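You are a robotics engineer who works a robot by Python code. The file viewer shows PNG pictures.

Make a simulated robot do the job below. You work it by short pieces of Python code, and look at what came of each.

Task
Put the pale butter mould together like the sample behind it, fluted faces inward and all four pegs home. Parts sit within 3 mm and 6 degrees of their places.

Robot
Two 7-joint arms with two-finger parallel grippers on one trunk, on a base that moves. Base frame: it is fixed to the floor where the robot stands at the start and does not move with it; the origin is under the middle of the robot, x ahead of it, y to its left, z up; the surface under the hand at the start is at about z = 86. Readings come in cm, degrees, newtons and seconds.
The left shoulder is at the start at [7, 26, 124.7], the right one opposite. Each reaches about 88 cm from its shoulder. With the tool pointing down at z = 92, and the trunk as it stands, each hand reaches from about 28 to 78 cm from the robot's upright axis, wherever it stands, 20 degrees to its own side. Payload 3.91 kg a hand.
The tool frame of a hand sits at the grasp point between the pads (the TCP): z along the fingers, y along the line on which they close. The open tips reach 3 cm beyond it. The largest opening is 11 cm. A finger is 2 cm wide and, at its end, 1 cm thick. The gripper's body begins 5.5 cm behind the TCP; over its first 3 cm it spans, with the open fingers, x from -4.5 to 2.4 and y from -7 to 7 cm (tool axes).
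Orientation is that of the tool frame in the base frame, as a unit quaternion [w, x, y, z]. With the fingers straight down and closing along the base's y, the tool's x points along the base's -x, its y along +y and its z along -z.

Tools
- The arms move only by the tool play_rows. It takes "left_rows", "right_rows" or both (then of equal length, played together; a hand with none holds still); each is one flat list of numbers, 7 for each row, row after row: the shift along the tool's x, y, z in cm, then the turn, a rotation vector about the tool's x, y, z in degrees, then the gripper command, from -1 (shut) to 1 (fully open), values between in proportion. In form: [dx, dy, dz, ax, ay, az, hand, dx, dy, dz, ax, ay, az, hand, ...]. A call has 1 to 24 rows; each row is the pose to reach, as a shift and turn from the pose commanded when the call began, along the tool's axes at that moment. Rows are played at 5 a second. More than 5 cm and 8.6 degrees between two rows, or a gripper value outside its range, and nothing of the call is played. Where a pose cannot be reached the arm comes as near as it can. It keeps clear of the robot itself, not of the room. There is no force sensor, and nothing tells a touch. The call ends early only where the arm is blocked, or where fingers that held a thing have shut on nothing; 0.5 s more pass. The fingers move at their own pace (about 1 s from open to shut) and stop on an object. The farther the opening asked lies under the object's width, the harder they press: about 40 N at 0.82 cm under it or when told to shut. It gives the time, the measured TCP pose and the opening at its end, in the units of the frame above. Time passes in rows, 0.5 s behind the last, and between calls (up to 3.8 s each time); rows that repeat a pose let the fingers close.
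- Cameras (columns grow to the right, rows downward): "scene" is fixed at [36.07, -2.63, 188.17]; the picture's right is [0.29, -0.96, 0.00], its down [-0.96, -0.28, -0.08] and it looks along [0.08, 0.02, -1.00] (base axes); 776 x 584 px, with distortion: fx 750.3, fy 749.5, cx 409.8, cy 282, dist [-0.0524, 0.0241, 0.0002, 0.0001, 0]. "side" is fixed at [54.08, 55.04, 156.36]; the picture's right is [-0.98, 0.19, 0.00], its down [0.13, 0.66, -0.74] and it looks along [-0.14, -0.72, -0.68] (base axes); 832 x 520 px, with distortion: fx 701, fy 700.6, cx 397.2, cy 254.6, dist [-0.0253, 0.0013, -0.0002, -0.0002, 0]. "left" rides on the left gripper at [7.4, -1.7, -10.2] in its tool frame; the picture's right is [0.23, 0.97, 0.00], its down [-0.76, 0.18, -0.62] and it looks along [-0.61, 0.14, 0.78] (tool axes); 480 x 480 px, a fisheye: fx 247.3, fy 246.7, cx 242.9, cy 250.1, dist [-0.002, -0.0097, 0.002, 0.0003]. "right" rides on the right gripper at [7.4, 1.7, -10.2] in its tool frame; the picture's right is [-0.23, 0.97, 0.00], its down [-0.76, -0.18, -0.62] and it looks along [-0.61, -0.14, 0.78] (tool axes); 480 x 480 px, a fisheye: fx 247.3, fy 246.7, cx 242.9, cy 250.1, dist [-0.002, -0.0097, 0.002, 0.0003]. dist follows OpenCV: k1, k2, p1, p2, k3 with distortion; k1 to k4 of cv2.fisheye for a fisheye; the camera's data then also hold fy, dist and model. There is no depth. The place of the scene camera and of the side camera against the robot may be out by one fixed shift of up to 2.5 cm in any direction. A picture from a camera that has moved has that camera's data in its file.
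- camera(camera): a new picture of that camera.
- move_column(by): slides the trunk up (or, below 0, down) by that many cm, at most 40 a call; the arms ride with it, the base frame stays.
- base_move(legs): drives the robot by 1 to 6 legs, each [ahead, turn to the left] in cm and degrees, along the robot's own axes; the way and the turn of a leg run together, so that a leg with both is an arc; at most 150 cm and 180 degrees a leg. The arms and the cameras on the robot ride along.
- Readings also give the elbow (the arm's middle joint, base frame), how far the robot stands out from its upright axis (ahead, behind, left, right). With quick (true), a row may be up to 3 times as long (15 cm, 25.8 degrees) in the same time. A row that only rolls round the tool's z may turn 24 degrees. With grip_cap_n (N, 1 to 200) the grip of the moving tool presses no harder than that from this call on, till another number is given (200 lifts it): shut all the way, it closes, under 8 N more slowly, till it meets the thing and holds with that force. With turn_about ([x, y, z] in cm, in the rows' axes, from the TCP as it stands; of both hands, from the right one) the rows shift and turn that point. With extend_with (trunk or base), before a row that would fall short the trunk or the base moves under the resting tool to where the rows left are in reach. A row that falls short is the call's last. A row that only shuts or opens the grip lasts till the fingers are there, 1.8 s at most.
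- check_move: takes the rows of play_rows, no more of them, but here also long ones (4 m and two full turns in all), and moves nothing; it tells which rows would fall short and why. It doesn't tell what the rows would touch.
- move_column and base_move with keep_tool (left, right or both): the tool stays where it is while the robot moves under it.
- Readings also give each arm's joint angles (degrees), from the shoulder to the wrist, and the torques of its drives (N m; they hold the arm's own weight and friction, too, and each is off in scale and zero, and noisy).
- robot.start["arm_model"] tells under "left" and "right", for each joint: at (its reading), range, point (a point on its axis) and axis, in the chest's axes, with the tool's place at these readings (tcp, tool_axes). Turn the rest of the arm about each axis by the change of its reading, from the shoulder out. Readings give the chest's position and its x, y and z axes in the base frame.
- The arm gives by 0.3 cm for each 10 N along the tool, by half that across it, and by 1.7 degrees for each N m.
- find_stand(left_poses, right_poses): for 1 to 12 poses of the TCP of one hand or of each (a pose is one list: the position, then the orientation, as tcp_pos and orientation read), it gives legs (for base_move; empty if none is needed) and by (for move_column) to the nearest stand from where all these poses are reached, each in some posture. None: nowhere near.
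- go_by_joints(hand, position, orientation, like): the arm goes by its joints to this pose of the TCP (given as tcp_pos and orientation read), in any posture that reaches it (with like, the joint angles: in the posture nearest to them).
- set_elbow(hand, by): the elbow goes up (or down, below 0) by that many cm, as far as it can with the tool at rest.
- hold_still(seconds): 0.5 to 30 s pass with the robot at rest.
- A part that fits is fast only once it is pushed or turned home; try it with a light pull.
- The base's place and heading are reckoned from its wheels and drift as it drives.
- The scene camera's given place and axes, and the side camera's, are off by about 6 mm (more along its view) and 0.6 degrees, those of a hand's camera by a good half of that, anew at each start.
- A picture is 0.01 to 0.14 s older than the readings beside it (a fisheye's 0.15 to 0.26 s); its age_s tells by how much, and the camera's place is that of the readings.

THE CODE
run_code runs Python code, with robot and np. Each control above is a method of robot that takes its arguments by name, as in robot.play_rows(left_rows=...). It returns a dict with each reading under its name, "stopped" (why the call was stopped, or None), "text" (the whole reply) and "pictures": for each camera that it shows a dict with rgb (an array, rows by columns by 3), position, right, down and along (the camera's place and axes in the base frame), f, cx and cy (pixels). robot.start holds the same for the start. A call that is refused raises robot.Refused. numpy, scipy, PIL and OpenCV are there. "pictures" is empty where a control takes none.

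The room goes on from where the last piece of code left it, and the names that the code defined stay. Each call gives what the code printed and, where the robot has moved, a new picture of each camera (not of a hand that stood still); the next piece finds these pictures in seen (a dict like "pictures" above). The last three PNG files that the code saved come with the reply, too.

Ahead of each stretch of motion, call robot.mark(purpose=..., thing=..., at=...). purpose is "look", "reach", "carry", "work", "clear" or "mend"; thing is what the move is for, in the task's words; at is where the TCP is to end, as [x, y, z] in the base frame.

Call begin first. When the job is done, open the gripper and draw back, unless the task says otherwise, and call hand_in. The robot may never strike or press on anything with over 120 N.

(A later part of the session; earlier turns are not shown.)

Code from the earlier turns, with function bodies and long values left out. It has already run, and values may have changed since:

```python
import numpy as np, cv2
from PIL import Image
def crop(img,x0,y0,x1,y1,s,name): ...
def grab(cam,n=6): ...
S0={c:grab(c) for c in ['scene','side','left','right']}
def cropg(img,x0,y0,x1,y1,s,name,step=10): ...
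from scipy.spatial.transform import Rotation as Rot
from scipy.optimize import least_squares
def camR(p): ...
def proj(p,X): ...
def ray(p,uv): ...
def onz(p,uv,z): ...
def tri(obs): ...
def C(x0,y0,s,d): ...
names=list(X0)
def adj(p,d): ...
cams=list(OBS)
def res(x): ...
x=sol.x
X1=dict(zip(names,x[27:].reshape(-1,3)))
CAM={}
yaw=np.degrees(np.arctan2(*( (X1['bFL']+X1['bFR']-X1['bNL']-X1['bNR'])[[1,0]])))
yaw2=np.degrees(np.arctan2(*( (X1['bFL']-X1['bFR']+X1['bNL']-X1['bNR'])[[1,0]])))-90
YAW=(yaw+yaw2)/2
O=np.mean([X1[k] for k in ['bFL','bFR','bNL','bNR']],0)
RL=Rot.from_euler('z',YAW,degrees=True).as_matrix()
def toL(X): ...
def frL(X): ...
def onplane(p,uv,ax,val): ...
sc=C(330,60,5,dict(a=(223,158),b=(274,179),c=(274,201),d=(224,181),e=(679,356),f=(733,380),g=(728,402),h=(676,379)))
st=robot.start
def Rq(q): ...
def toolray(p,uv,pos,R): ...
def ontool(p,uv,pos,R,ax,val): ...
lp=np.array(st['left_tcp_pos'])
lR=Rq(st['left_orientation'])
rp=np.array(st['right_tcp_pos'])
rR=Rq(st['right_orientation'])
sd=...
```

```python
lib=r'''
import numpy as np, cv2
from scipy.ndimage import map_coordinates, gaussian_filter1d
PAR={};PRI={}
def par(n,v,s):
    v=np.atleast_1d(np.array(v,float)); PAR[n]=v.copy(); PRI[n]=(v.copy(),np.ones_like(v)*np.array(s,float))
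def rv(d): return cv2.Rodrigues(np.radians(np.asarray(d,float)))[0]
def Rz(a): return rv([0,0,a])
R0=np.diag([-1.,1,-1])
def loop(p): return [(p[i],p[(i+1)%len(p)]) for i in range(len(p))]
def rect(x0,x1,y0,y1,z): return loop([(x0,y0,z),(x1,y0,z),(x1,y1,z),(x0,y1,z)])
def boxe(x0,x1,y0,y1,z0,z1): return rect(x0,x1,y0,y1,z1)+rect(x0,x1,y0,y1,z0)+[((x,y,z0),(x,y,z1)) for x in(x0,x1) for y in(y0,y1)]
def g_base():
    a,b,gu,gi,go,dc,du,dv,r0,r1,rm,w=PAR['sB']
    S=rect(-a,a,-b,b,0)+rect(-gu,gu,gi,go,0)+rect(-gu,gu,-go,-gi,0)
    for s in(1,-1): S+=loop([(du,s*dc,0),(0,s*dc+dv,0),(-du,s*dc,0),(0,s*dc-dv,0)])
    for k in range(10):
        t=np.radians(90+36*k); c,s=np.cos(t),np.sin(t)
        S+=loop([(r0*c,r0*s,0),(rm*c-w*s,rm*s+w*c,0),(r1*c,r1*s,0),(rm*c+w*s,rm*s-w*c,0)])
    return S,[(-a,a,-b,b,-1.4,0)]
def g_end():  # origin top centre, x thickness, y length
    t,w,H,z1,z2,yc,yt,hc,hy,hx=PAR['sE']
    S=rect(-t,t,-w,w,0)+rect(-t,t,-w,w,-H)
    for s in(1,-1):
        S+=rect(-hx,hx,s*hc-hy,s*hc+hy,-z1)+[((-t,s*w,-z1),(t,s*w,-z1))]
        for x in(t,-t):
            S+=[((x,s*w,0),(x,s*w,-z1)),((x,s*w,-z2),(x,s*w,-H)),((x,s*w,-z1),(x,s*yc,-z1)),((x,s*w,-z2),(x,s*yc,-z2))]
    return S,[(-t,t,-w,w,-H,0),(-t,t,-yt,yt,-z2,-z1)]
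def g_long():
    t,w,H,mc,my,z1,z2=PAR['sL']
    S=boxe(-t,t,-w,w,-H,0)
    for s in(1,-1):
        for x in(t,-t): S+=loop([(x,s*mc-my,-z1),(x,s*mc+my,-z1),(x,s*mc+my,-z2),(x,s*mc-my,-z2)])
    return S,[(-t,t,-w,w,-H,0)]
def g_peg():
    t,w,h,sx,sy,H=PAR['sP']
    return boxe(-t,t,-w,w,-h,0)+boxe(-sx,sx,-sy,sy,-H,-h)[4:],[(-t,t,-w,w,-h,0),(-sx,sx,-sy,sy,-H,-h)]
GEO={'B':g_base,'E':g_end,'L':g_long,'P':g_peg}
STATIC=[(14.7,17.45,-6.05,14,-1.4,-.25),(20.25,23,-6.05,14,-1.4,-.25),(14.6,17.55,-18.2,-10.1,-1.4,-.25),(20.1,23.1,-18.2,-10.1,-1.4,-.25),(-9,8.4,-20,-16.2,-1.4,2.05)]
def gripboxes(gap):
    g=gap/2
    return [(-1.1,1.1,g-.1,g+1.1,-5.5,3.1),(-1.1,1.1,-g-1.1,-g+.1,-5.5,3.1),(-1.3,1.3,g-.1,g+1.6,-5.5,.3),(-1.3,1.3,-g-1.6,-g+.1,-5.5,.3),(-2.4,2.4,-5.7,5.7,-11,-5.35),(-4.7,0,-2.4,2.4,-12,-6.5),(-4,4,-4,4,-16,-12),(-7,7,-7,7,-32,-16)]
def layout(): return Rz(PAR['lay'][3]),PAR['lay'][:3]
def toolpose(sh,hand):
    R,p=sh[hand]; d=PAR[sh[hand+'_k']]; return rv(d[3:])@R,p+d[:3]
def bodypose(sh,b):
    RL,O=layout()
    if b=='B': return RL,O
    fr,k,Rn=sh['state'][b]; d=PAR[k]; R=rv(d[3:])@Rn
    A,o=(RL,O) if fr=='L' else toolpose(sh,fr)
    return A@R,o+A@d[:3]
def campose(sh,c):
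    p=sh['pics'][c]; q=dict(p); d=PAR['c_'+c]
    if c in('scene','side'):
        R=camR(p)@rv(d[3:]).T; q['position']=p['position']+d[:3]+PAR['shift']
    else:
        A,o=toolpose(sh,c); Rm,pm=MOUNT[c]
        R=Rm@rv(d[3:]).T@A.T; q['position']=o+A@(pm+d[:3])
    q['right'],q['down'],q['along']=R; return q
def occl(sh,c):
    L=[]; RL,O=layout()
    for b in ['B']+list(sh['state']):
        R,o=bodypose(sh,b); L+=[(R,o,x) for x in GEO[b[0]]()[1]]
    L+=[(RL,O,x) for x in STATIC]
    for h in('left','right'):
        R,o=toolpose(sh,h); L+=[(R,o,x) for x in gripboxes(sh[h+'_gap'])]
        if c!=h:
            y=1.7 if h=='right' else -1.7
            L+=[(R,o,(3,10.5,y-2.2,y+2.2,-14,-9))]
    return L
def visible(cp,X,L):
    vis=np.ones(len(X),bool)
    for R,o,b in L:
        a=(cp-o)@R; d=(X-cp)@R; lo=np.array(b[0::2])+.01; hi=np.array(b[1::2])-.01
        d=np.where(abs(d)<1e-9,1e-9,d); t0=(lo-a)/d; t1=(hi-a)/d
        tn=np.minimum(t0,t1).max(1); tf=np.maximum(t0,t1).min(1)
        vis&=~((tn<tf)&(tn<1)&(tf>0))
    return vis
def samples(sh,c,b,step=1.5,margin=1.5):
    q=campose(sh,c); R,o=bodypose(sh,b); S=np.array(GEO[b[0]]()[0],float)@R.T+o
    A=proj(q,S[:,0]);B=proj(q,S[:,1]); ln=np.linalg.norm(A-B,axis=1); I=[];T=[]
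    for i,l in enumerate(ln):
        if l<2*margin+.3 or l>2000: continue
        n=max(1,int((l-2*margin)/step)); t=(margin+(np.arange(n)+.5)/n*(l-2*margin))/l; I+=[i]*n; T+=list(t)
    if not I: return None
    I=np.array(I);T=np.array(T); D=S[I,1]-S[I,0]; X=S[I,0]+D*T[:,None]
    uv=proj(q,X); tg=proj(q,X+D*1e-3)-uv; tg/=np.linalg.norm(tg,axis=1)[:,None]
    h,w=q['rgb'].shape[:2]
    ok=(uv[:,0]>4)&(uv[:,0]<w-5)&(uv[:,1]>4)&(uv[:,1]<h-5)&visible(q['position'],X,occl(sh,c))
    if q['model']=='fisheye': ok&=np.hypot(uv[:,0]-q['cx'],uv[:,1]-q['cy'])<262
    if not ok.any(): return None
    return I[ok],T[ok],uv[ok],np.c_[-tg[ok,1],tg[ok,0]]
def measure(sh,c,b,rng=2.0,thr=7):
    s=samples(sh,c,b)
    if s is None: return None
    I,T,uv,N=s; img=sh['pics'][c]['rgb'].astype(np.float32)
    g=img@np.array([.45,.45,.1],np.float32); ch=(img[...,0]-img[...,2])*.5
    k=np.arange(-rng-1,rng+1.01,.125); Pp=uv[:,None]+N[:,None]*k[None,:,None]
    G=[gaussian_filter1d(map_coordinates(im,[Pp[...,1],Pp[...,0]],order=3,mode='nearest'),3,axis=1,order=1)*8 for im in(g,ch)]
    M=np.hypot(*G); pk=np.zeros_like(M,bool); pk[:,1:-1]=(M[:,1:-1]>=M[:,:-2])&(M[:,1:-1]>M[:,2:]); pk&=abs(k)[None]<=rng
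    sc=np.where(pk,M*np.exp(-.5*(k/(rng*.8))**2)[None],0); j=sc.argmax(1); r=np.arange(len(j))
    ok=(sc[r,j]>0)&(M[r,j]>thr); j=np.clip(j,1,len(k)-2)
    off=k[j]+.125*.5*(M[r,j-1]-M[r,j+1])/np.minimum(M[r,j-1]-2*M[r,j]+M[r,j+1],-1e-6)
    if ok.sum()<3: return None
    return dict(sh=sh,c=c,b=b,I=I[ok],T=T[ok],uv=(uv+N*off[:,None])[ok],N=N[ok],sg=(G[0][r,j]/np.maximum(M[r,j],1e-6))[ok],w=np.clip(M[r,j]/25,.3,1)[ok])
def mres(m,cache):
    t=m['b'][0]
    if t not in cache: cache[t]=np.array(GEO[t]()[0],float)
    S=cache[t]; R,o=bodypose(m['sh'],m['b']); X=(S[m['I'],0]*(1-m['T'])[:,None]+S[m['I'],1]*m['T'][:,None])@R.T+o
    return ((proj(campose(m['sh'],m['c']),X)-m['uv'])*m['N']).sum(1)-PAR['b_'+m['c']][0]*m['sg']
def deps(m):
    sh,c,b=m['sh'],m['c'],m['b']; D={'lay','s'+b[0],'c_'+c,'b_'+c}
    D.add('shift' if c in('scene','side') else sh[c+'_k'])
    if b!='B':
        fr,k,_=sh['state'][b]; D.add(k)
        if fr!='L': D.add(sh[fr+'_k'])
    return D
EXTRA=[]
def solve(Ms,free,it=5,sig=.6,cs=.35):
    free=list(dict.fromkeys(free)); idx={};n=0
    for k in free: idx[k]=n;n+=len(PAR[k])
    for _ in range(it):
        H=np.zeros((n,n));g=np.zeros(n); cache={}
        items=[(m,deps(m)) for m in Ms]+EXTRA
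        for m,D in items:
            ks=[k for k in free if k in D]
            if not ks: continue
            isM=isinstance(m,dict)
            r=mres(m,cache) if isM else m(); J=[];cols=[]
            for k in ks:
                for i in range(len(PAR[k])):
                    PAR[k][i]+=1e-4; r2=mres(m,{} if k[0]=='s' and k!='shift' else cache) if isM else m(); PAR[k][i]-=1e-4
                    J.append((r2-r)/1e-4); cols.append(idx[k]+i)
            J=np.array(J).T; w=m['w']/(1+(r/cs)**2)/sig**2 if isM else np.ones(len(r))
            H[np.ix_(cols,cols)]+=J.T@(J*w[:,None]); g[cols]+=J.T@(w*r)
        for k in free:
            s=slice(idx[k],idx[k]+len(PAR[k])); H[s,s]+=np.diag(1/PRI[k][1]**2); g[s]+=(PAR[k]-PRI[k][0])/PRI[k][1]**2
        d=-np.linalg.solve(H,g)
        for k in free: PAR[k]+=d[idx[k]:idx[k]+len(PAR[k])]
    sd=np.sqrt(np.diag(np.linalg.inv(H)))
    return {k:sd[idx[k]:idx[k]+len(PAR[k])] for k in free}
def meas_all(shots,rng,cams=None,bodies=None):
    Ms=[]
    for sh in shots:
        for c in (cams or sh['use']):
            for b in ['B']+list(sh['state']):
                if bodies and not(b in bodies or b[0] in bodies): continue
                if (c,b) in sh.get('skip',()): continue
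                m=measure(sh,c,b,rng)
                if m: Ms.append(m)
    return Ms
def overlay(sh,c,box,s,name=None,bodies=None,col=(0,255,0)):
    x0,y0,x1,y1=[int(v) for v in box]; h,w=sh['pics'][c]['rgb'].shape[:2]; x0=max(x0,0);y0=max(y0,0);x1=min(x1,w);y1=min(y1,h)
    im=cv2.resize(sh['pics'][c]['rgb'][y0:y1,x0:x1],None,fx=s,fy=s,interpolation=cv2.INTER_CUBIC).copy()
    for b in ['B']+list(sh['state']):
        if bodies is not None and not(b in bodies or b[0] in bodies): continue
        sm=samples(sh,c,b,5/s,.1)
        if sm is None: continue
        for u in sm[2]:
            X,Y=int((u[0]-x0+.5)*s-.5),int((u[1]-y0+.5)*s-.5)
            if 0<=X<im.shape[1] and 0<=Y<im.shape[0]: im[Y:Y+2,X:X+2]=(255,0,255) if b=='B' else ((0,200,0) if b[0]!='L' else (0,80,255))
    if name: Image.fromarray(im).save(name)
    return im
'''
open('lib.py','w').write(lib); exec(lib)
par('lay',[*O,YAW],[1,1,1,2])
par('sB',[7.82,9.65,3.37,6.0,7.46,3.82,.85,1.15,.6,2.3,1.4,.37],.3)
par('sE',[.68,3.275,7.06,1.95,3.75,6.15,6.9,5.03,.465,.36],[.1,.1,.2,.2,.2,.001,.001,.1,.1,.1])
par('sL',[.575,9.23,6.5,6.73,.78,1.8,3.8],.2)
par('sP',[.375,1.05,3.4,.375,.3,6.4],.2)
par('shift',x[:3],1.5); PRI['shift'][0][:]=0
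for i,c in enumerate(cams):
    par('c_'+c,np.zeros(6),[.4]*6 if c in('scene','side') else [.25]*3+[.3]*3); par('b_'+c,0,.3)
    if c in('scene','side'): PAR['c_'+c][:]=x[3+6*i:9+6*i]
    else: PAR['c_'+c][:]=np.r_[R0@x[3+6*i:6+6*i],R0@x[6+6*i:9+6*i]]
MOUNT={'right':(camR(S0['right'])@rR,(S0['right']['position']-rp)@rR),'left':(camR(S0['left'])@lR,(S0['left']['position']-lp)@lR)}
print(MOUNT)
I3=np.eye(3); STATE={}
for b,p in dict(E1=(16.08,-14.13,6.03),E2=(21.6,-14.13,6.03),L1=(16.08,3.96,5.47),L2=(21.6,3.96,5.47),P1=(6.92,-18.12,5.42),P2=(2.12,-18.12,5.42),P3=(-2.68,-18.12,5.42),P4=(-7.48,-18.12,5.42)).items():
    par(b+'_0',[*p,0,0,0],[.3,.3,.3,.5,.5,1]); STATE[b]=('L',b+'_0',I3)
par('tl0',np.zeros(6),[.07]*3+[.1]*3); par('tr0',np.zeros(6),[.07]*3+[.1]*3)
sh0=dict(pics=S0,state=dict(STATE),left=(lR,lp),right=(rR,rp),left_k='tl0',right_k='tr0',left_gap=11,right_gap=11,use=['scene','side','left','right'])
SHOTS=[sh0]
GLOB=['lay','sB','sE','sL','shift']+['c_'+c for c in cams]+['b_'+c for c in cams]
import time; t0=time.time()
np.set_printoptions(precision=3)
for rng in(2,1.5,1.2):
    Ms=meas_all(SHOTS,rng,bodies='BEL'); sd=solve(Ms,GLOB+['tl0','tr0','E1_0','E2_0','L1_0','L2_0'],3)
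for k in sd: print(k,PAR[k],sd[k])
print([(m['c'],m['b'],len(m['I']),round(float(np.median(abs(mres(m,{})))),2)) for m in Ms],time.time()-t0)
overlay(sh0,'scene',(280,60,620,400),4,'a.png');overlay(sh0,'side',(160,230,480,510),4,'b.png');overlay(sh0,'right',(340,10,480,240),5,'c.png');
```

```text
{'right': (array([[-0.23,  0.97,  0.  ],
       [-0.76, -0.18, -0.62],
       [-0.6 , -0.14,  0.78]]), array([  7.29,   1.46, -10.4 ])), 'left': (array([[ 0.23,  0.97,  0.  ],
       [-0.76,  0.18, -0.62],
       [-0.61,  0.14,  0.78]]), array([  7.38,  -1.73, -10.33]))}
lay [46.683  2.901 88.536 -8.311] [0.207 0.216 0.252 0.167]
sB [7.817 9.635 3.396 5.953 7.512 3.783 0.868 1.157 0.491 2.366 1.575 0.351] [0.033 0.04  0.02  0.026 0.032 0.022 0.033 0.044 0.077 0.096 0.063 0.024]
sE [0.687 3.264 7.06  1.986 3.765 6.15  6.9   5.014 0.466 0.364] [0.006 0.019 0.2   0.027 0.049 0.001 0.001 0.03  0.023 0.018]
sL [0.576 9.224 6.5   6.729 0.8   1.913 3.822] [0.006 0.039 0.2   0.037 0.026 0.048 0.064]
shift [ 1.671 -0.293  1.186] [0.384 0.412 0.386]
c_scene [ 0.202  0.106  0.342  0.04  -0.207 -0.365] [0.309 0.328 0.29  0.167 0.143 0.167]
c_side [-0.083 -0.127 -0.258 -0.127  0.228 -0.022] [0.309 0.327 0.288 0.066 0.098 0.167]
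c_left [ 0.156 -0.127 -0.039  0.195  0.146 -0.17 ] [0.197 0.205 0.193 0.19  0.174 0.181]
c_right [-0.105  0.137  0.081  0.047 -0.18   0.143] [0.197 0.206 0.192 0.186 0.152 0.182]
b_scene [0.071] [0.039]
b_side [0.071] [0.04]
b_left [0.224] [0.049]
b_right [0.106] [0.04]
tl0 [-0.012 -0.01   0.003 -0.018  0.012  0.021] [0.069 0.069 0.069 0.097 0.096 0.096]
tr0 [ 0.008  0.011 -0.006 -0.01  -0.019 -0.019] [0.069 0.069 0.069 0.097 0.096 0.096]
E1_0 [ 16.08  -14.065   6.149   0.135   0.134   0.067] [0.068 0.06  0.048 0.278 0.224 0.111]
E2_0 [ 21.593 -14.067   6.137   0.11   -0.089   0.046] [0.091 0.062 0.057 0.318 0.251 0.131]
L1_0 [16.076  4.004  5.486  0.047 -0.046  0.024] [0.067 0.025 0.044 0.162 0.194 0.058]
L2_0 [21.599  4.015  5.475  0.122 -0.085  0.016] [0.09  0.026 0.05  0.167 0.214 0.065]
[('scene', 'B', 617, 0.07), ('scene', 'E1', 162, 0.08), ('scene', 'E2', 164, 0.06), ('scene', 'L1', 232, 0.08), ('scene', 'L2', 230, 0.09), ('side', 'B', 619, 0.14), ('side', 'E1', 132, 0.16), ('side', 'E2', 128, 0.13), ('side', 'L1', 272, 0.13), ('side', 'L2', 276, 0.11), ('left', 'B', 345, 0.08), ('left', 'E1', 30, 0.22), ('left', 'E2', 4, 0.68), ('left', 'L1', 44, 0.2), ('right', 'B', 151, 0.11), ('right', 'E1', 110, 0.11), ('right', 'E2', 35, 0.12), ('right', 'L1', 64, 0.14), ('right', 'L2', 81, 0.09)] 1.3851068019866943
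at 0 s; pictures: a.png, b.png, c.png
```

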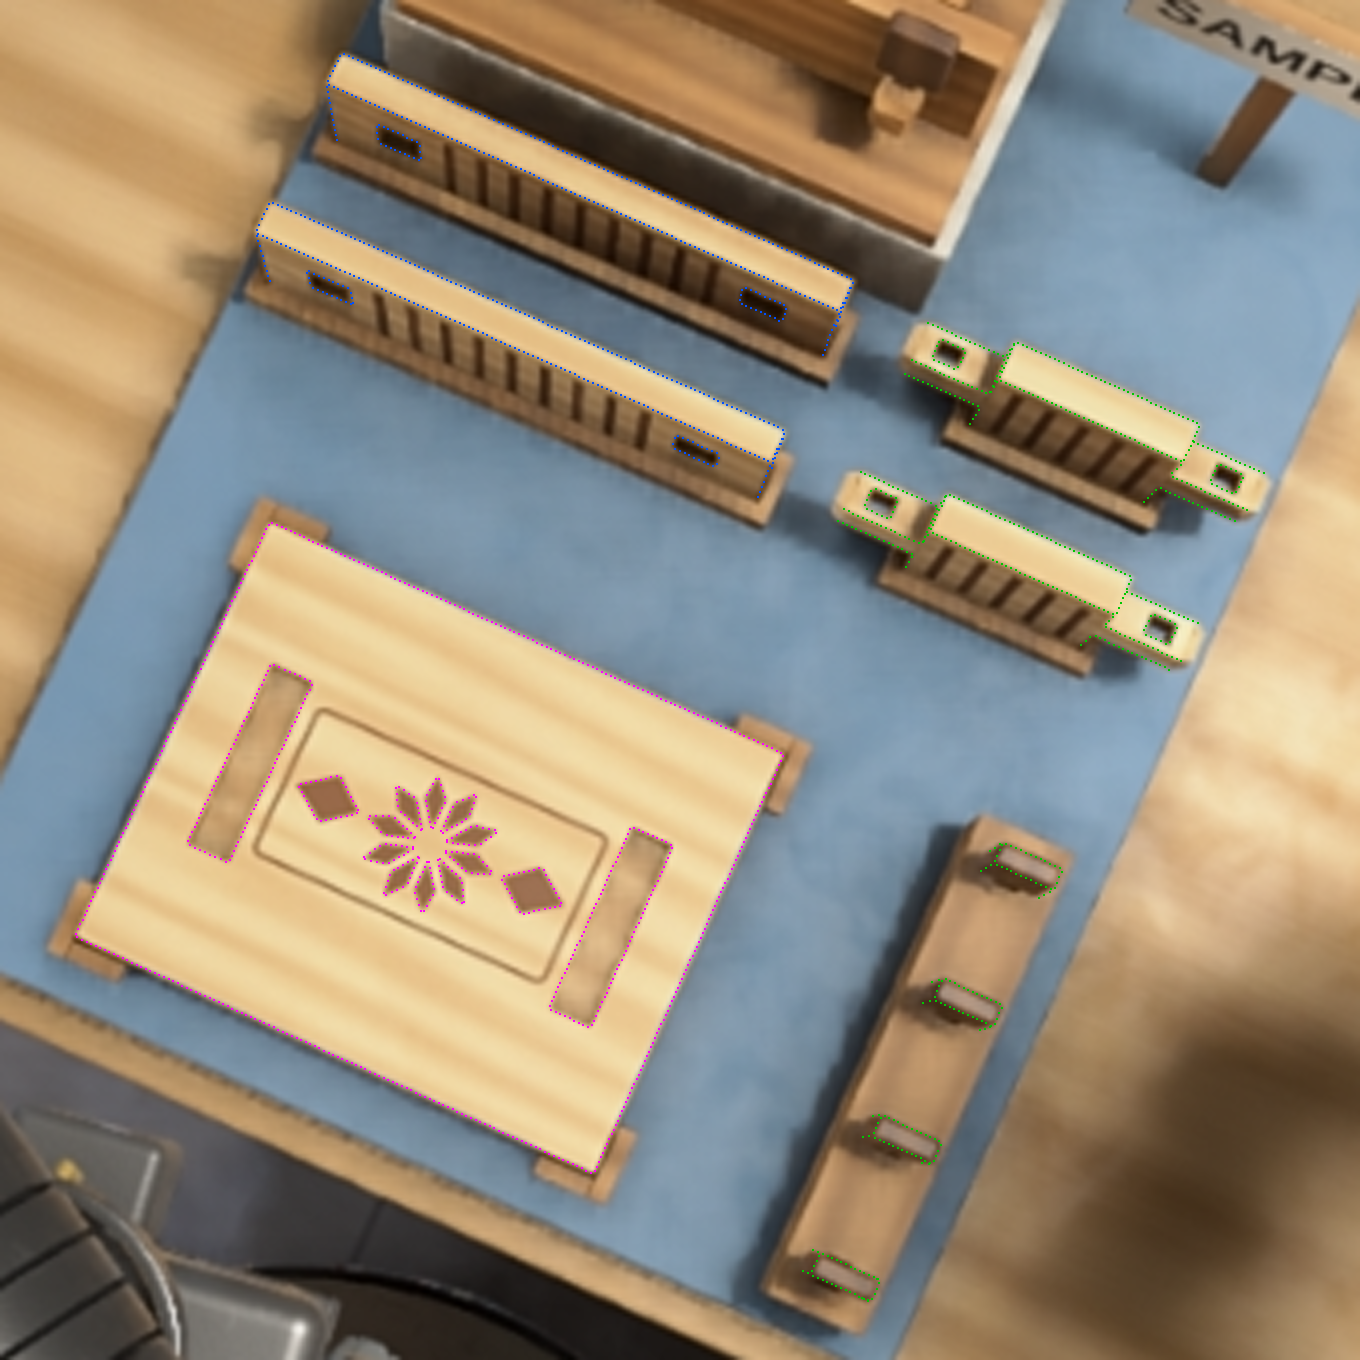

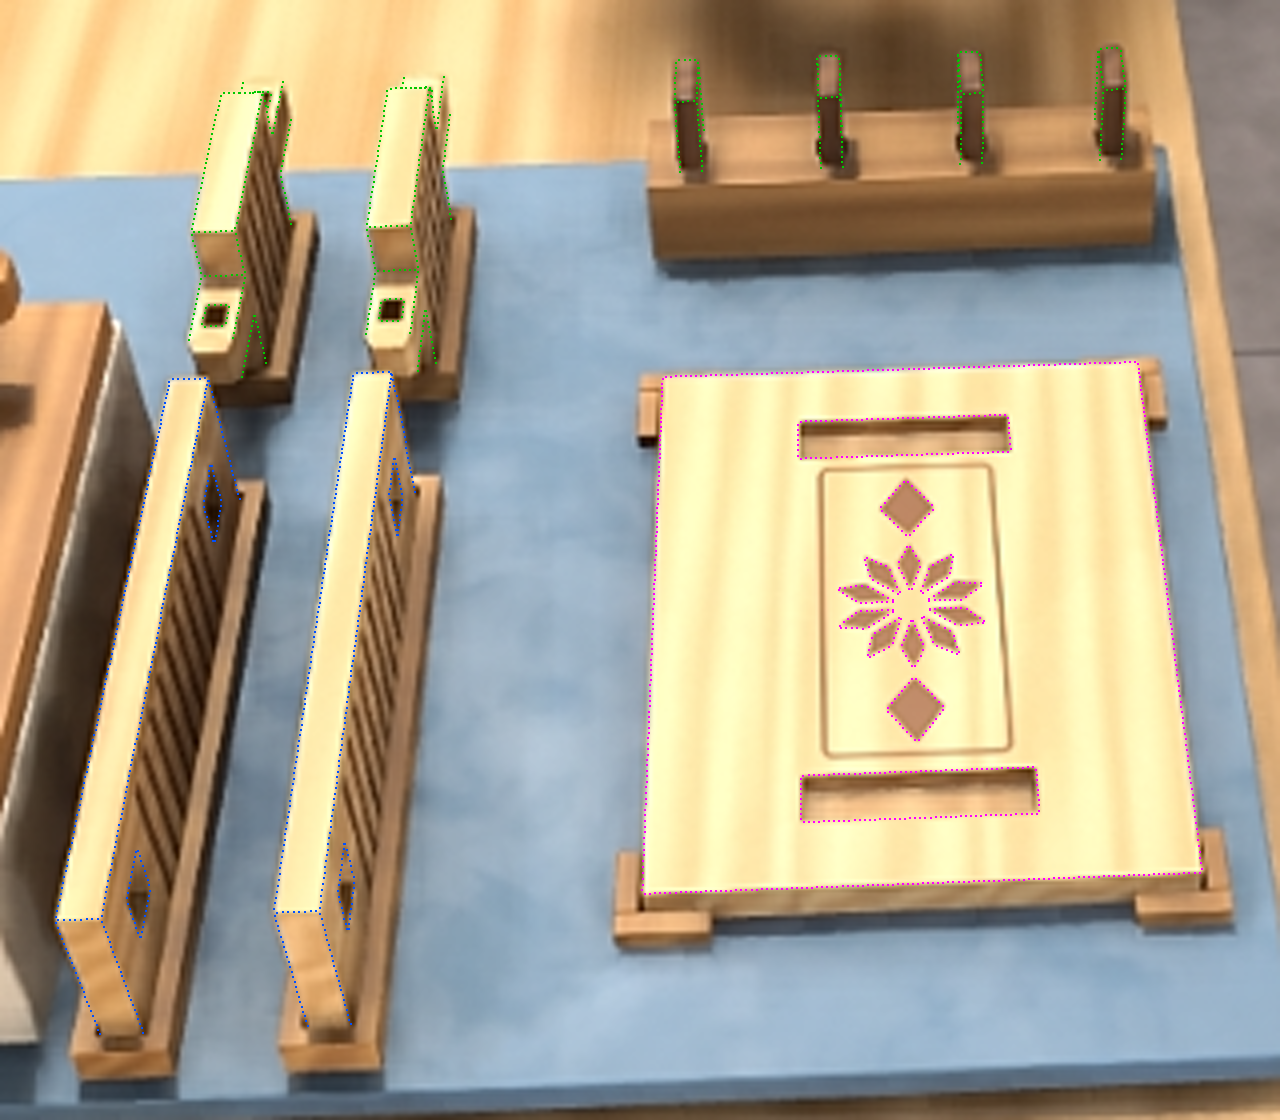

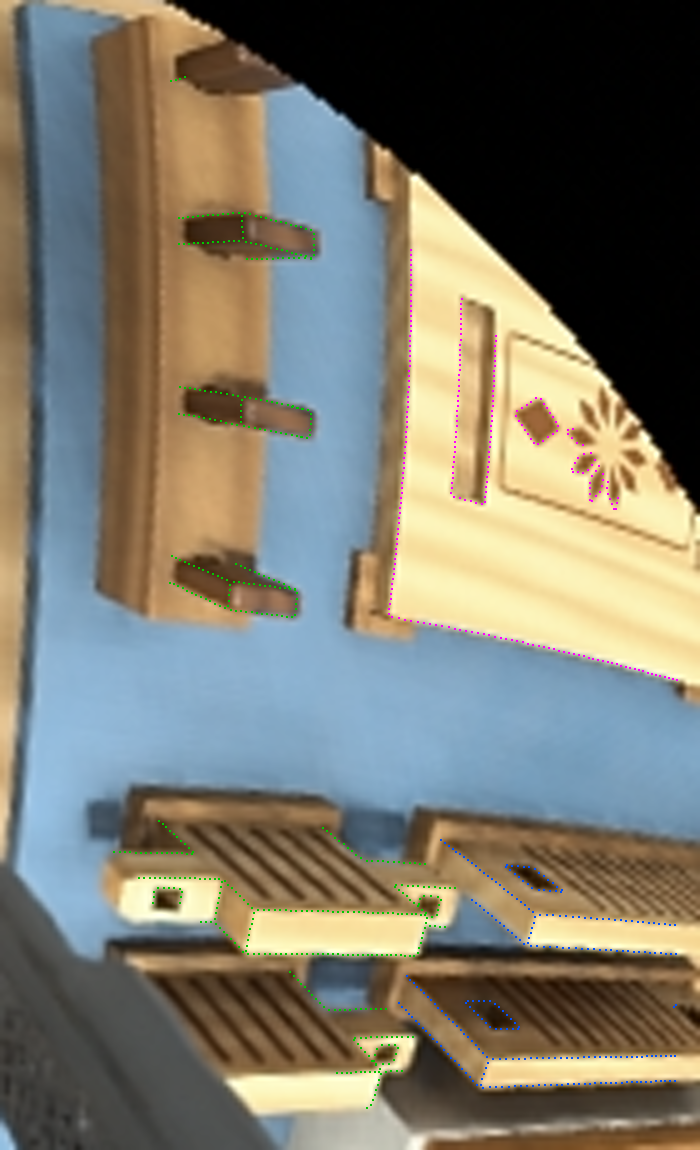

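```python
lib2=r'''
def LW(p): RL,O=layout(); return RL@np.asarray(p,float)+O
def WL(p): RL,O=layout(); return (np.asarray(p,float)-O)@RL
def RT(psi): return Rz(PAR['lay'][3]+psi)@R0
def gcmd(gap): return float(np.clip(gap/5.5-1,-1,1))
def rvec(R): return Rot.from_matrix(R).as_rotvec(degrees=True)
def rows(hand,poses):
    Rc,pc,_=CMD[hand]; out=[]
    for R,p,g in poses: out+=list((p-pc)@Rc)+list(rvec(Rc.T@R))+[g]
    return [float(v) for v in out]
def play(right=None,left=None,**kw):
    global LAST
    a={}
    if right: a['right_rows']=rows('right',right)
    if left: a['left_rows']=rows('left',left)
    r=robot.play_rows(**a,**kw); LAST=r
    if right: CMD['right']=right[-1]
    if left: CMD['left']=left[-1]
    if r['stopped']: print('STOPPED',r['stopped'],r['text'])
    R,p,_=CMD['right']; e=np.array(r['right_tcp_pos'])-p; er=rvec(Rq(r['right_orientation'])@R.T)
    LOG.append((p.copy(),R.copy(),e,er))
    print('t',r['time'],'tcpL',WL(r['right_tcp_pos']),'err',e,er,'gap',r['right_finger_gap'],'\n  q',r['right_joint angles'],'tau',r['right_joint torques'],'chest',r['chest position'])
    return r
def smooth(t): t=np.clip(t,0,1); return t*t*(3-2*t)
def curve(pts,rad=3):
    pts=[np.asarray(p,float) for p in pts]; out=[pts[0]]
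    for i in range(1,len(pts)-1):
        a,b,c=pts[i-1:i+2]; la=np.linalg.norm(a-b); lc=np.linalg.norm(c-b)
        A=b+(a-b)/la*min(rad,la*.5); Cc=b+(c-b)/lc*min(rad,lc*.5)
        out+=[(1-t)**2*A+2*t*(1-t)*b+t*t*Cc for t in np.linspace(0,1,12)]
    out.append(pts[-1]); out=np.array(out); s=np.r_[0,np.cumsum(np.linalg.norm(np.diff(out,axis=0),axis=1)+1e-9)]
    return out,s
def plan(hand,pts,Rend=None,turn=0,grip=None,tr=(0,1),gr=(0,.6),v=3.0,w=8.2,rad=3,n=None,ease=.25):
    Rc,pc,g0=CMD[hand]; out,s=curve([pc]+list(pts),rad); L=s[-1]
    if Rend is None: Rend=Rz(turn)@Rc
    rest=rvec(Rend@(Rz(turn)@Rc).T); g1=g0 if grip is None else grip
    f=np.linspace(0,1,801); a=np.clip((f-tr[0])/(tr[1]-tr[0]),0,1); ang=np.linalg.norm(rest+[0,0,turn])
    cost=np.r_[0,np.cumsum(np.maximum(np.diff(f)*L/v,np.diff(a)*ang/w))]; Tt=cost[-1]
    k=min(2.0,Tt); n=n or max(2,int(np.ceil(Tt+k))); e=min(.5,k/n if n<=np.ceil(Tt+k) else max(k/n,min(ease,1-Tt/n)))
    t=np.arange(1,n+1)/n; vm=1/(1-e)
    u=np.where(t<e,vm*t*t/(2*e),np.where(t>1-e,1-vm*(1-t)**2/(2*e),vm*(t-e/2)))
    res=[]
    for ff in np.interp(u*Tt,cost,f):
        aa=np.interp(ff,f,a); p=np.array([np.interp(ff*L,s,out[:,i]) for i in range(3)])
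        res.append((rv(rest*aa)@Rz(turn*aa)@Rc,p,float(g0+(g1-g0)*np.clip((ff-gr[0])/(gr[1]-gr[0]),0,1))))
    return res
def run(ps,**kw):
    k=int(np.ceil(len(ps)/24)); m=int(np.ceil(len(ps)/k))
    for i in range(0,len(ps),m):
        r=play(ps[i:i+m],**kw)
        if r['stopped']: raise RuntimeError('stopped')
    return r
def shot(use=('right','side','scene'),n=5):
    pics={c:grab(c,n if c in('left','right') else 2) for c in use}; i=len(SHOTS); r=LAST
    par('tr%d'%i,np.zeros(6),[.07]*3+[.1]*3); par('tl%d'%i,np.zeros(6),[.07]*3+[.1]*3)
    sh=dict(pics=pics,state=dict(STATE),left_k='tl%d'%i,right_k='tr%d'%i,use=list(use),cmd=CMD['right'],i=i)
    for h in('left','right'): sh[h]=(Rq(r[h+'_orientation']),np.array(r[h+'_tcp_pos'])); sh[h+'_gap']=r[h+'_finger_gap']
    SHOTS.append(sh); return sh
'''
exec(lib2); LOG=[]; LAST=st
CMD={'right':(R0.copy(),np.array([50.65,-34.86,111.82]),1.0),'left':(R0.copy(),np.array([31.12,5.71,121.18]),1.0)}
def chk(seq):
    ps=[];prev=8.3
    for p,psi in seq: ps.append((RT(psi),LW(p),0.))
    r=robot.check_move(right_rows=rows('right',ps)); print(r['text'])
chk([((16,-14,12),90),((16,-14,6.3),90),((16,-14,12),90),((0,6.7,10),180),((0,6.7,6.8),180),((0,6.7,13),180),((21.6,-14,12),90),((21.6,-14,6.3),90),((21.6,-14,14),90),((0,-6.7,12),0),((0,-6.7,6.8),0),((0,-6.7,12),0),((16,4,12),90),((16,4,6),90),((16,4,15),90),((4,0,15),180),((-8,0,15),270),((-8,0,7),270),((-4,0,7),270),((-4,0,13),270),((8,0,14),180),((21.6,4,13),90),((21.6,4,6),90)])
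```

```text
right hand would fall short: row 10, 11, 12, 13, 14, 17, 18, 19, 20, 21, 22, 23 (row 10: joint 5, 7 at its end (1 is at the shoulder); short by 3.9 cm and 15.0 degrees; the last pose is in reach with the trunk moved by -5.0 cm; with extend_with the robot looks for a place from which the rows are in reach)
at 0 s; pictures: scene, side
```

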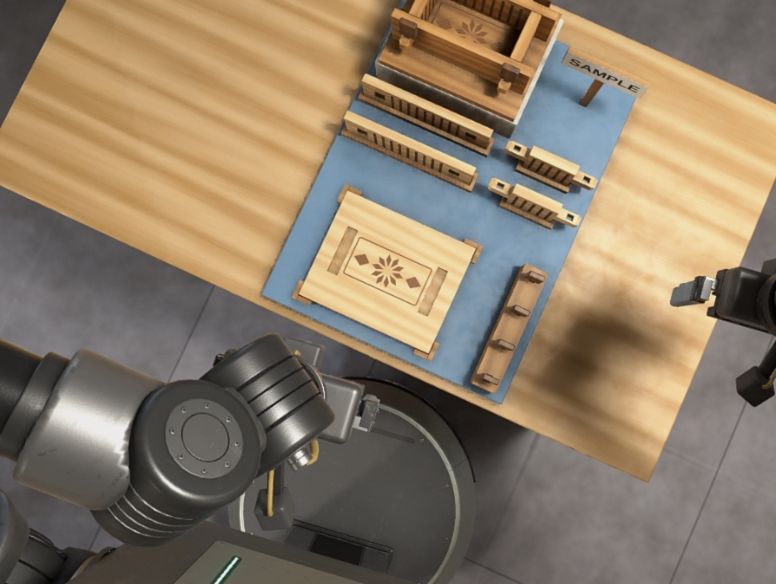

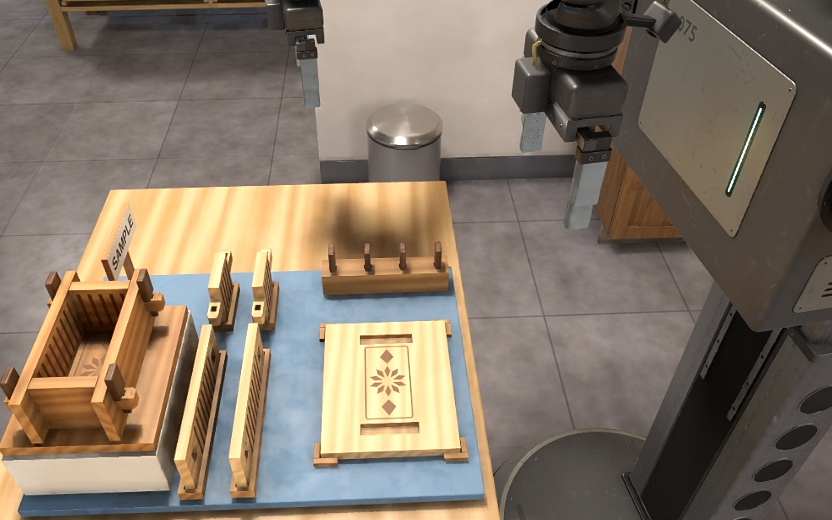

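```python
AM=st['arm_model']; CH=np.array([0,0,124.7])
def fk(h,q,full=False):
    m=AM[h]; R=np.eye(3); t=np.zeros(3); pts=[]
    for i in range(7):
        a=np.array(m['axis'][i]); a=a/np.linalg.norm(a); p=np.array(m['point'][i]); pts.append(R@p+t+CH)
        Ri=rv(a*(q[i]-m['at'][i])); t=t+R@(p-Ri@p); R=R@Ri
    out=R@np.array(m['tool_axes']).T, R@np.array(m['tcp'])+t+CH
    return (*out,np.array(pts)) if full else out
def ik(h,R,p,q0,q2):
    def f(q):
        A,o=fk(h,q); return np.r_[o-p,rvec(A@R.T)*.3,(q[1]-q2)*.01]
    s=least_squares(f,q0); return s.x,np.linalg.norm(s.fun[:6])
np.set_printoptions(precision=1)
for nm,p in dict(E1=(16,-14,6.3),E2=(21.6,-14,6.3),gL=(0,6.7,6.8),gR=(0,-6.7,6.8),L1=(16,4,6),L2=(21.6,4,6),Ln=(-8,0,7),pNL=(-5,6.7,9),P4=(-7.5,-18,6),P1=(7,-18,6)).items():
    for q2 in(10,30,50,70):
        q,e=ik('right',RT(180),LW(p),np.array([110,q2,-100,90,-70,20,0.]),q2); print(nm,q,round(e,2),fk('right',q,1)[2][3])
np.set_printoptions(precision=3)
```

```text
E1 [  96.9   10.  -113.2   71.8  -71.    13.2  -19.1] 0.0 [ 44.6 -29.8 128. ]
E1 [ 88.1  11.4 -93.3  66.2 -85.9  -0.2 -26.8] 0.01 [ 44.7 -30.4 123.3]
E1 [ 88.1  11.4 -93.3  66.3 -85.8  -0.2 -26.8] 0.01 [ 44.7 -30.5 123.3]
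E1 [ 88.1  11.4 -93.3  66.3 -85.8  -0.2 -26.8] 0.02 [ 44.6 -30.5 123.3]
E2 [  92.5    2.3 -110.6   43.7  -77.3   16.5  -38.9] 0.0 [ 44.9 -24.6 125.3]
E2 [  92.4    2.4 -110.4   43.7  -77.4   16.3  -38.9] 0.02 [ 44.9 -24.6 125.3]
E2 [  92.4    2.4 -110.2   43.8  -77.5   16.   -39. ] 0.03 [ 44.9 -24.7 125.2]
E2 [  92.3    2.5 -109.9   43.8  -77.6   15.8  -39. ] 0.04 [ 44.9 -24.7 125.2]
gL [ 87.9 -14.8 -92.8  70.2 -87.2  -1.1   3.4] 0.01 [ 42.7 -13.3 123.3]
gL [ 87.9 -14.8 -92.8  70.3 -87.2  -1.1   3.4] 0.01 [ 42.7 -13.3 123.3]
gL [ 87.9 -14.8 -92.8  70.3 -87.2  -1.1   3.4] 0.02 [ 42.7 -13.4 123.3]
gL [ 87.9 -14.8 -92.8  70.4 -87.2  -1.1   3.4] 0.03 [ 42.7 -13.4 123.3]
gR [ 86.8   6.3 -91.  100.7 -89.3  -3.4  12.7] 0.0 [ 44.9 -27.1 122.5]
gR [ 86.8   6.3 -91.  100.7 -89.3  -3.4  12.7] 0.01 [ 44.9 -27.1 122.5]
gR [ 86.8   6.3 -91.  100.7 -89.3  -3.4  12.7] 0.01 [ 44.9 -27.1 122.5]
gR [ 86.8   6.3 -91.  100.7 -89.3  -3.4  12.7] 0.02 [ 44.9 -27.1 122.5]
L1 [  99.4  -24.3 -150.    42.5  -41.6   49.1    3.3] 0.01 [ 40.8  -9.  127.6]
L1 [  99.4  -24.3 -149.9   42.5  -41.7   49.     3.2] 0.02 [ 40.8  -9.  127.6]
L1 [  99.4  -24.3 -149.7   42.5  -41.8   48.9    3.1] 0.03 [ 40.8  -9.  127.6]
L1 [  99.4  -24.2 -149.6   42.5  -41.9   48.9    3. ] 0.04 [ 40.8  -9.  127.6]
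L2 [  84.8  -25.5 -182.5   10.3    1.2   74.6   35.1] 0.19 [ 40.8  -9.8 118.5]
L2 [  84.8  -25.5 -182.7   10.2    1.9   74.6   35.7] 0.19 [ 40.8  -9.9 118.5]
L2 [  84.8  -25.4 -182.9   10.1    2.5   74.6   36.3] 0.19 [ 40.8  -9.9 118.5]
L2 [  84.7  -25.3 -183.1   10.     3.2   74.7   36.9] 0.2 [ 40.8 -10.  118.5]
Ln [ 86.4  -6.4 -90.9 103.3 -90.3  -3.6  28.1] 0.0 [ 44.2 -18.7 122.3]
Ln [ 86.4  -6.4 -90.9 103.3 -90.3  -3.6  28.1] 0.01 [ 44.2 -18.7 122.3]
Ln [ 86.4  -6.4 -90.9 103.3 -90.3  -3.6  28.1] 0.02 [ 44.2 -18.7 122.3]
Ln [ 86.4  -6.4 -90.9 103.4 -90.3  -3.6  28.1] 0.02 [ 44.2 -18.7 122.3]
pNL [ 90.8 -15.1 -92.1  83.  -87.8   1.1  16.4] 0.01 [ 42.7 -13.2 125.1]
pNL [ 90.8 -15.  -92.1  83.  -87.8   1.1  16.4] 0.01 [ 42.7 -13.2 125.1]
pNL [ 90.8 -15.  -92.1  83.  -87.8   1.   16.4] 0.02 [ 42.7 -13.2 125.1]
pNL [ 90.8 -15.  -92.1  83.1 -87.8   1.   16.4] 0.03 [ 42.7 -13.2 125.1]
P4 [ 111.6   10.  -130.4  132.5  -48.9   -6.1   30.7] 0.0 [ 42.7 -30.2 136.7]
P4 [ 83.5  20.2 -90.  132.6 -92.5  -6.   30.8] 0.0 [ 43.3 -36.2 120.6]
P4 [ 83.5  20.2 -90.  132.6 -92.4  -6.   30.8] 0.01 [ 43.3 -36.2 120.6]
P4 [ 83.5  20.3 -90.  132.6 -92.4  -6.   30.7] 0.02 [ 43.3 -36.2 120.6]
P1 [ 114.1   10.  -141.5  104.9  -39.7   12.5    7.7] 0.0 [ 42.3 -30.7 137.9]
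P1 [ 86.2  22.8 -91.   98.9 -88.1  -3.9  -5.6] 0.0 [ 43.  -37.8 122.2]
P1 [ 86.2  22.9 -91.   99.  -88.1  -3.9  -5.6] 0.01 [ 43.  -37.8 122.2]
P1 [ 86.2  22.9 -91.   99.  -88.1  -3.9  -5.6] 0.01 [ 43.  -37.9 122.2]
at 0 s; pictures: none, as the robot has not moved
```

```python
lib3=r'''
def play(right=None,left=None,**kw):
    global LAST
    a={}
    if right: a['right_rows']=rows('right',right)
    if left: a['left_rows']=rows('left',left)
    r=robot.play_rows(**a,**kw); LAST=r
    if r['stopped']: print('STOPPED',r['stopped'],r['text'])
    for h,ps in(('right',right),('left',left)):
        if not ps: continue
        CMD[h]=ps[-1]; R,p,_=CMD[h]; e=np.array(r[h+'_tcp_pos'])-p; er=rvec(Rq(r[h+'_orientation'])@R.T)
        LOG.append((h,p.copy(),R.copy(),e,er,r[h+'_joint angles'],r[h+'_joint torques']))
        print(h,'t',r['time'],'tcpL',WL(r[h+'_tcp_pos']),'err',e,er,'gap',r[h+'_finger_gap'],'\n  q',r[h+'_joint angles'],'tau',r[h+'_joint torques'],'chest',r['chest position'],'fk-cmd',fk(h,r[h+'_joint angles'])[1]-p)
    return r
def run(hand,ps,**kw):
    k=int(np.ceil(len(ps)/24)); m=int(np.ceil(len(ps)/k))
    for i in range(0,len(ps),m):
        r=play(**{hand:ps[i:i+m]},**kw)
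        if r['stopped']: raise RuntimeError('stopped')
    return r
def mark(purpose,thing,p): robot.mark(purpose=purpose,thing=thing,at=[float(v) for v in p])
'''
exec(lib3)
e1=PAR['E1_0'][:3].copy()
ps=plan('right',[LW([e1[0],e1[1]-1,17]),LW([e1[0],e1[1],11.5])],Rend=RT(90),grip=gcmd(4.2),tr=(0,.9),gr=(0,.8))
print(len(ps),robot.check_move(right_rows=rows('right',ps))['text'])
mark('reach','near end piece of the butter mould',LW([e1[0],e1[1],6.4]))
r=run('right',ps)
sh1=shot()
R,p=sh1['right']; print(camR(sh1['pics']['right'])@R,(sh1['pics']['right']['position']-p)@R, MOUNT['right'])
overlay(sh1,'right',(0,0,480,330),3,'a.png');
```

```text
13 every row is in reach
right t 3.0 tcpL [ 16.067 -13.985  11.464] err [-0.001  0.081 -0.036] [-0.087 -0.075 -0.126] gap 4.19 
  q [109.1, 7.3, -127.3, 77.3, -59.7, 25.8, 79.1] tau [25.32, 1.76, 4.03, 0.79, 0.02, -0.17, 0.1] chest [-0.03, -0.03, 124.7] fk-cmd [0.048 0.134 0.103]
[[-0.226  0.974 -0.003]
 [-0.761 -0.179 -0.623]
 [-0.608 -0.139  0.782]] [  7.516   1.561 -10.343] (array([[-0.227,  0.974,  0.002],
       [-0.764, -0.177, -0.62 ],
       [-0.603, -0.142,  0.785]]), array([  7.289,   1.46 , -10.405]))
at 3 s; pictures: scene, right, side, a.png
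```

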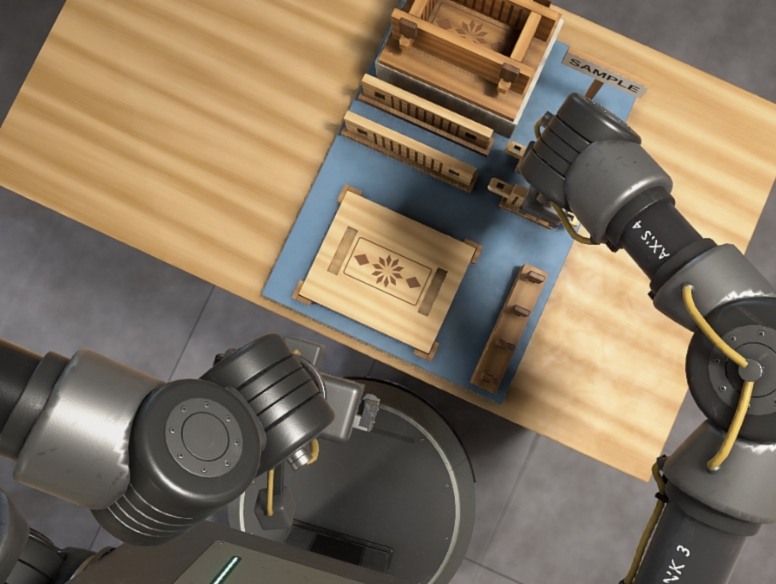

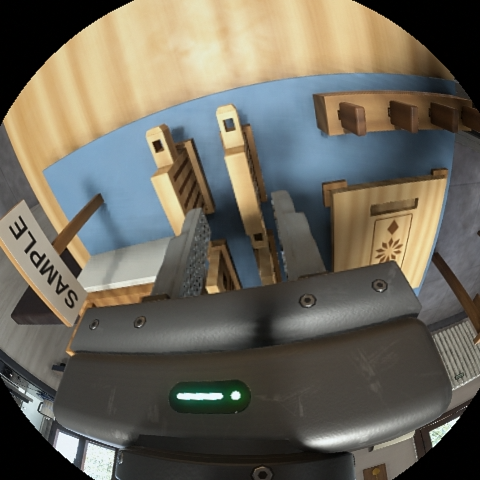

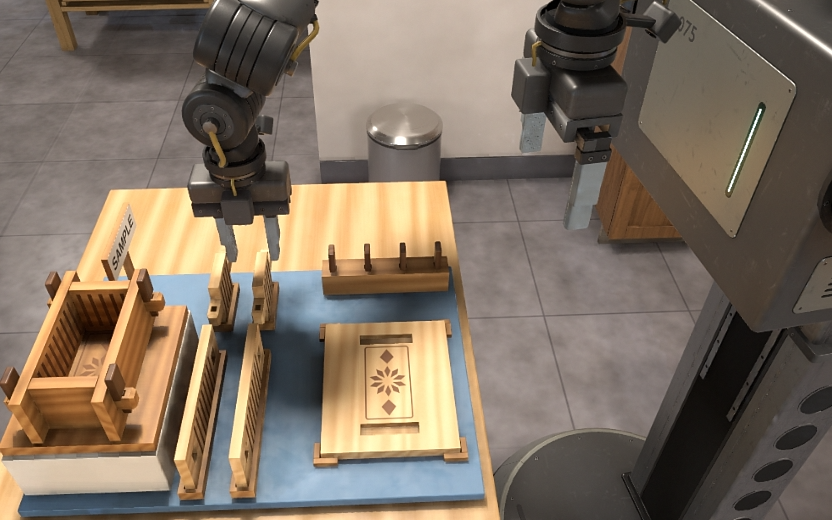

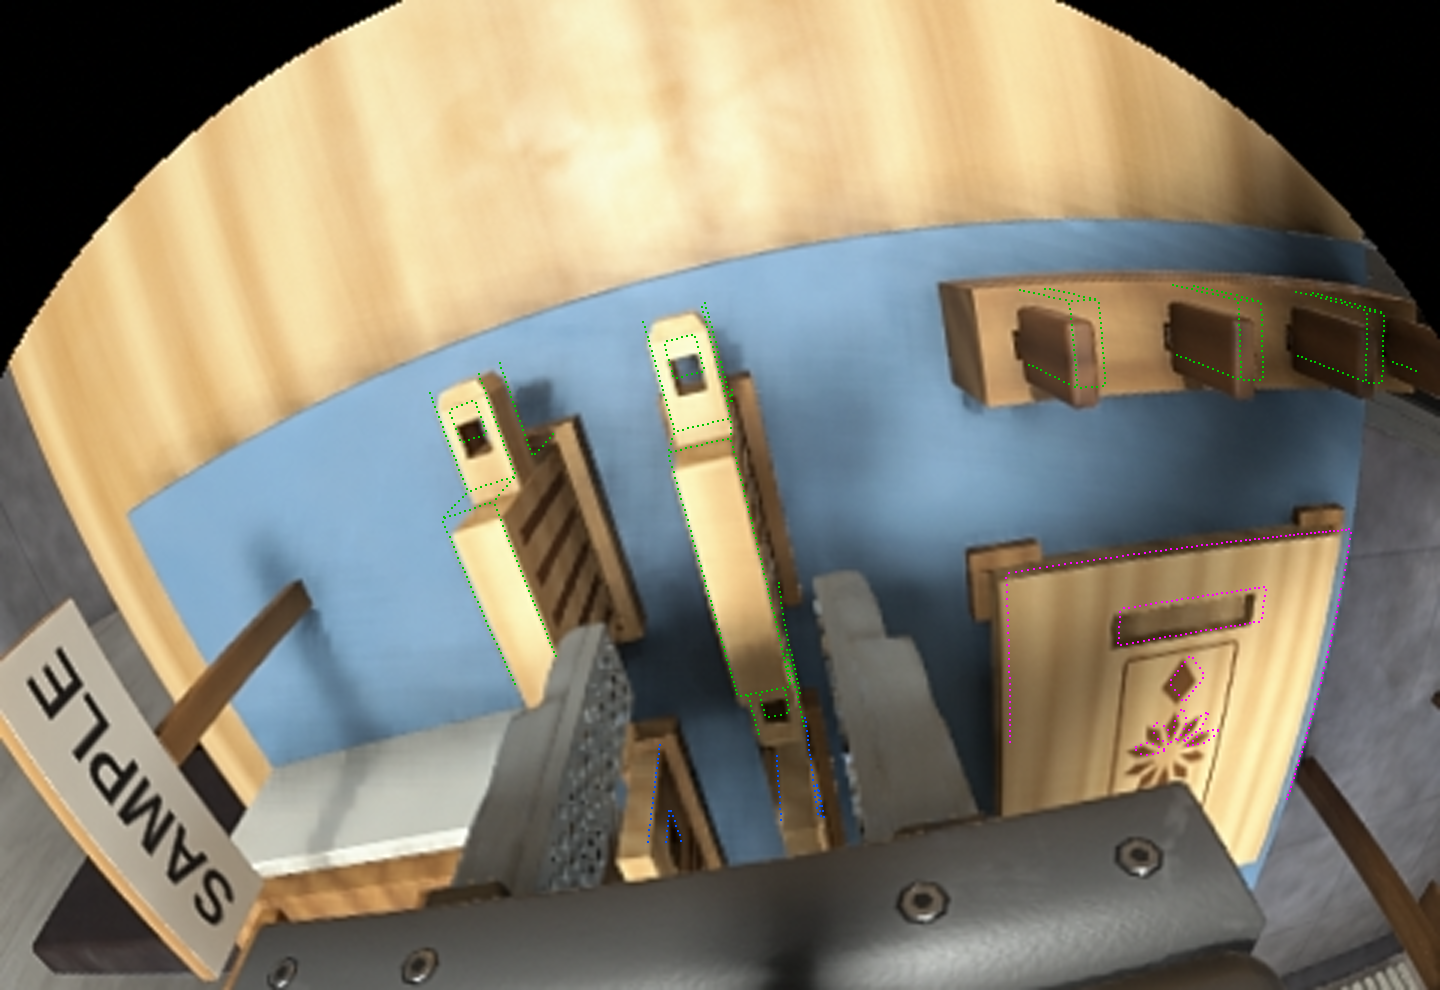

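```python
def cropim(img,x0,y0,x1,y1,s): return cv2.resize(img[y0:y1,x0:x1],None,fx=s,fy=s,interpolation=cv2.INTER_CUBIC)
def gam(im,g=.6): return (255*(im/255.)**g).astype(np.uint8)
a=np.vstack([np.hstack([cropim(S0['right']['rgb'],110,205,180,265,10),cropim(S0['right']['rgb'],310,170,380,230,10)]),
 np.hstack([cropim(sh1['pics']['right']['rgb'],155,195,225,255,10),cropim(sh1['pics']['right']['rgb'],255,180,325,240,10)])])
Image.fromarray(gam(a,.8)).save('a.png')
cropg(gam(sh1['pics']['side']['rgb']),175,150,305,280,9,'b.png')
cropg(gam(sh1['pics']['right']['rgb'],.8),70,250,430,360,4,'c.png')
```

```text
at 3 s; pictures: a.png, b.png, c.png
```

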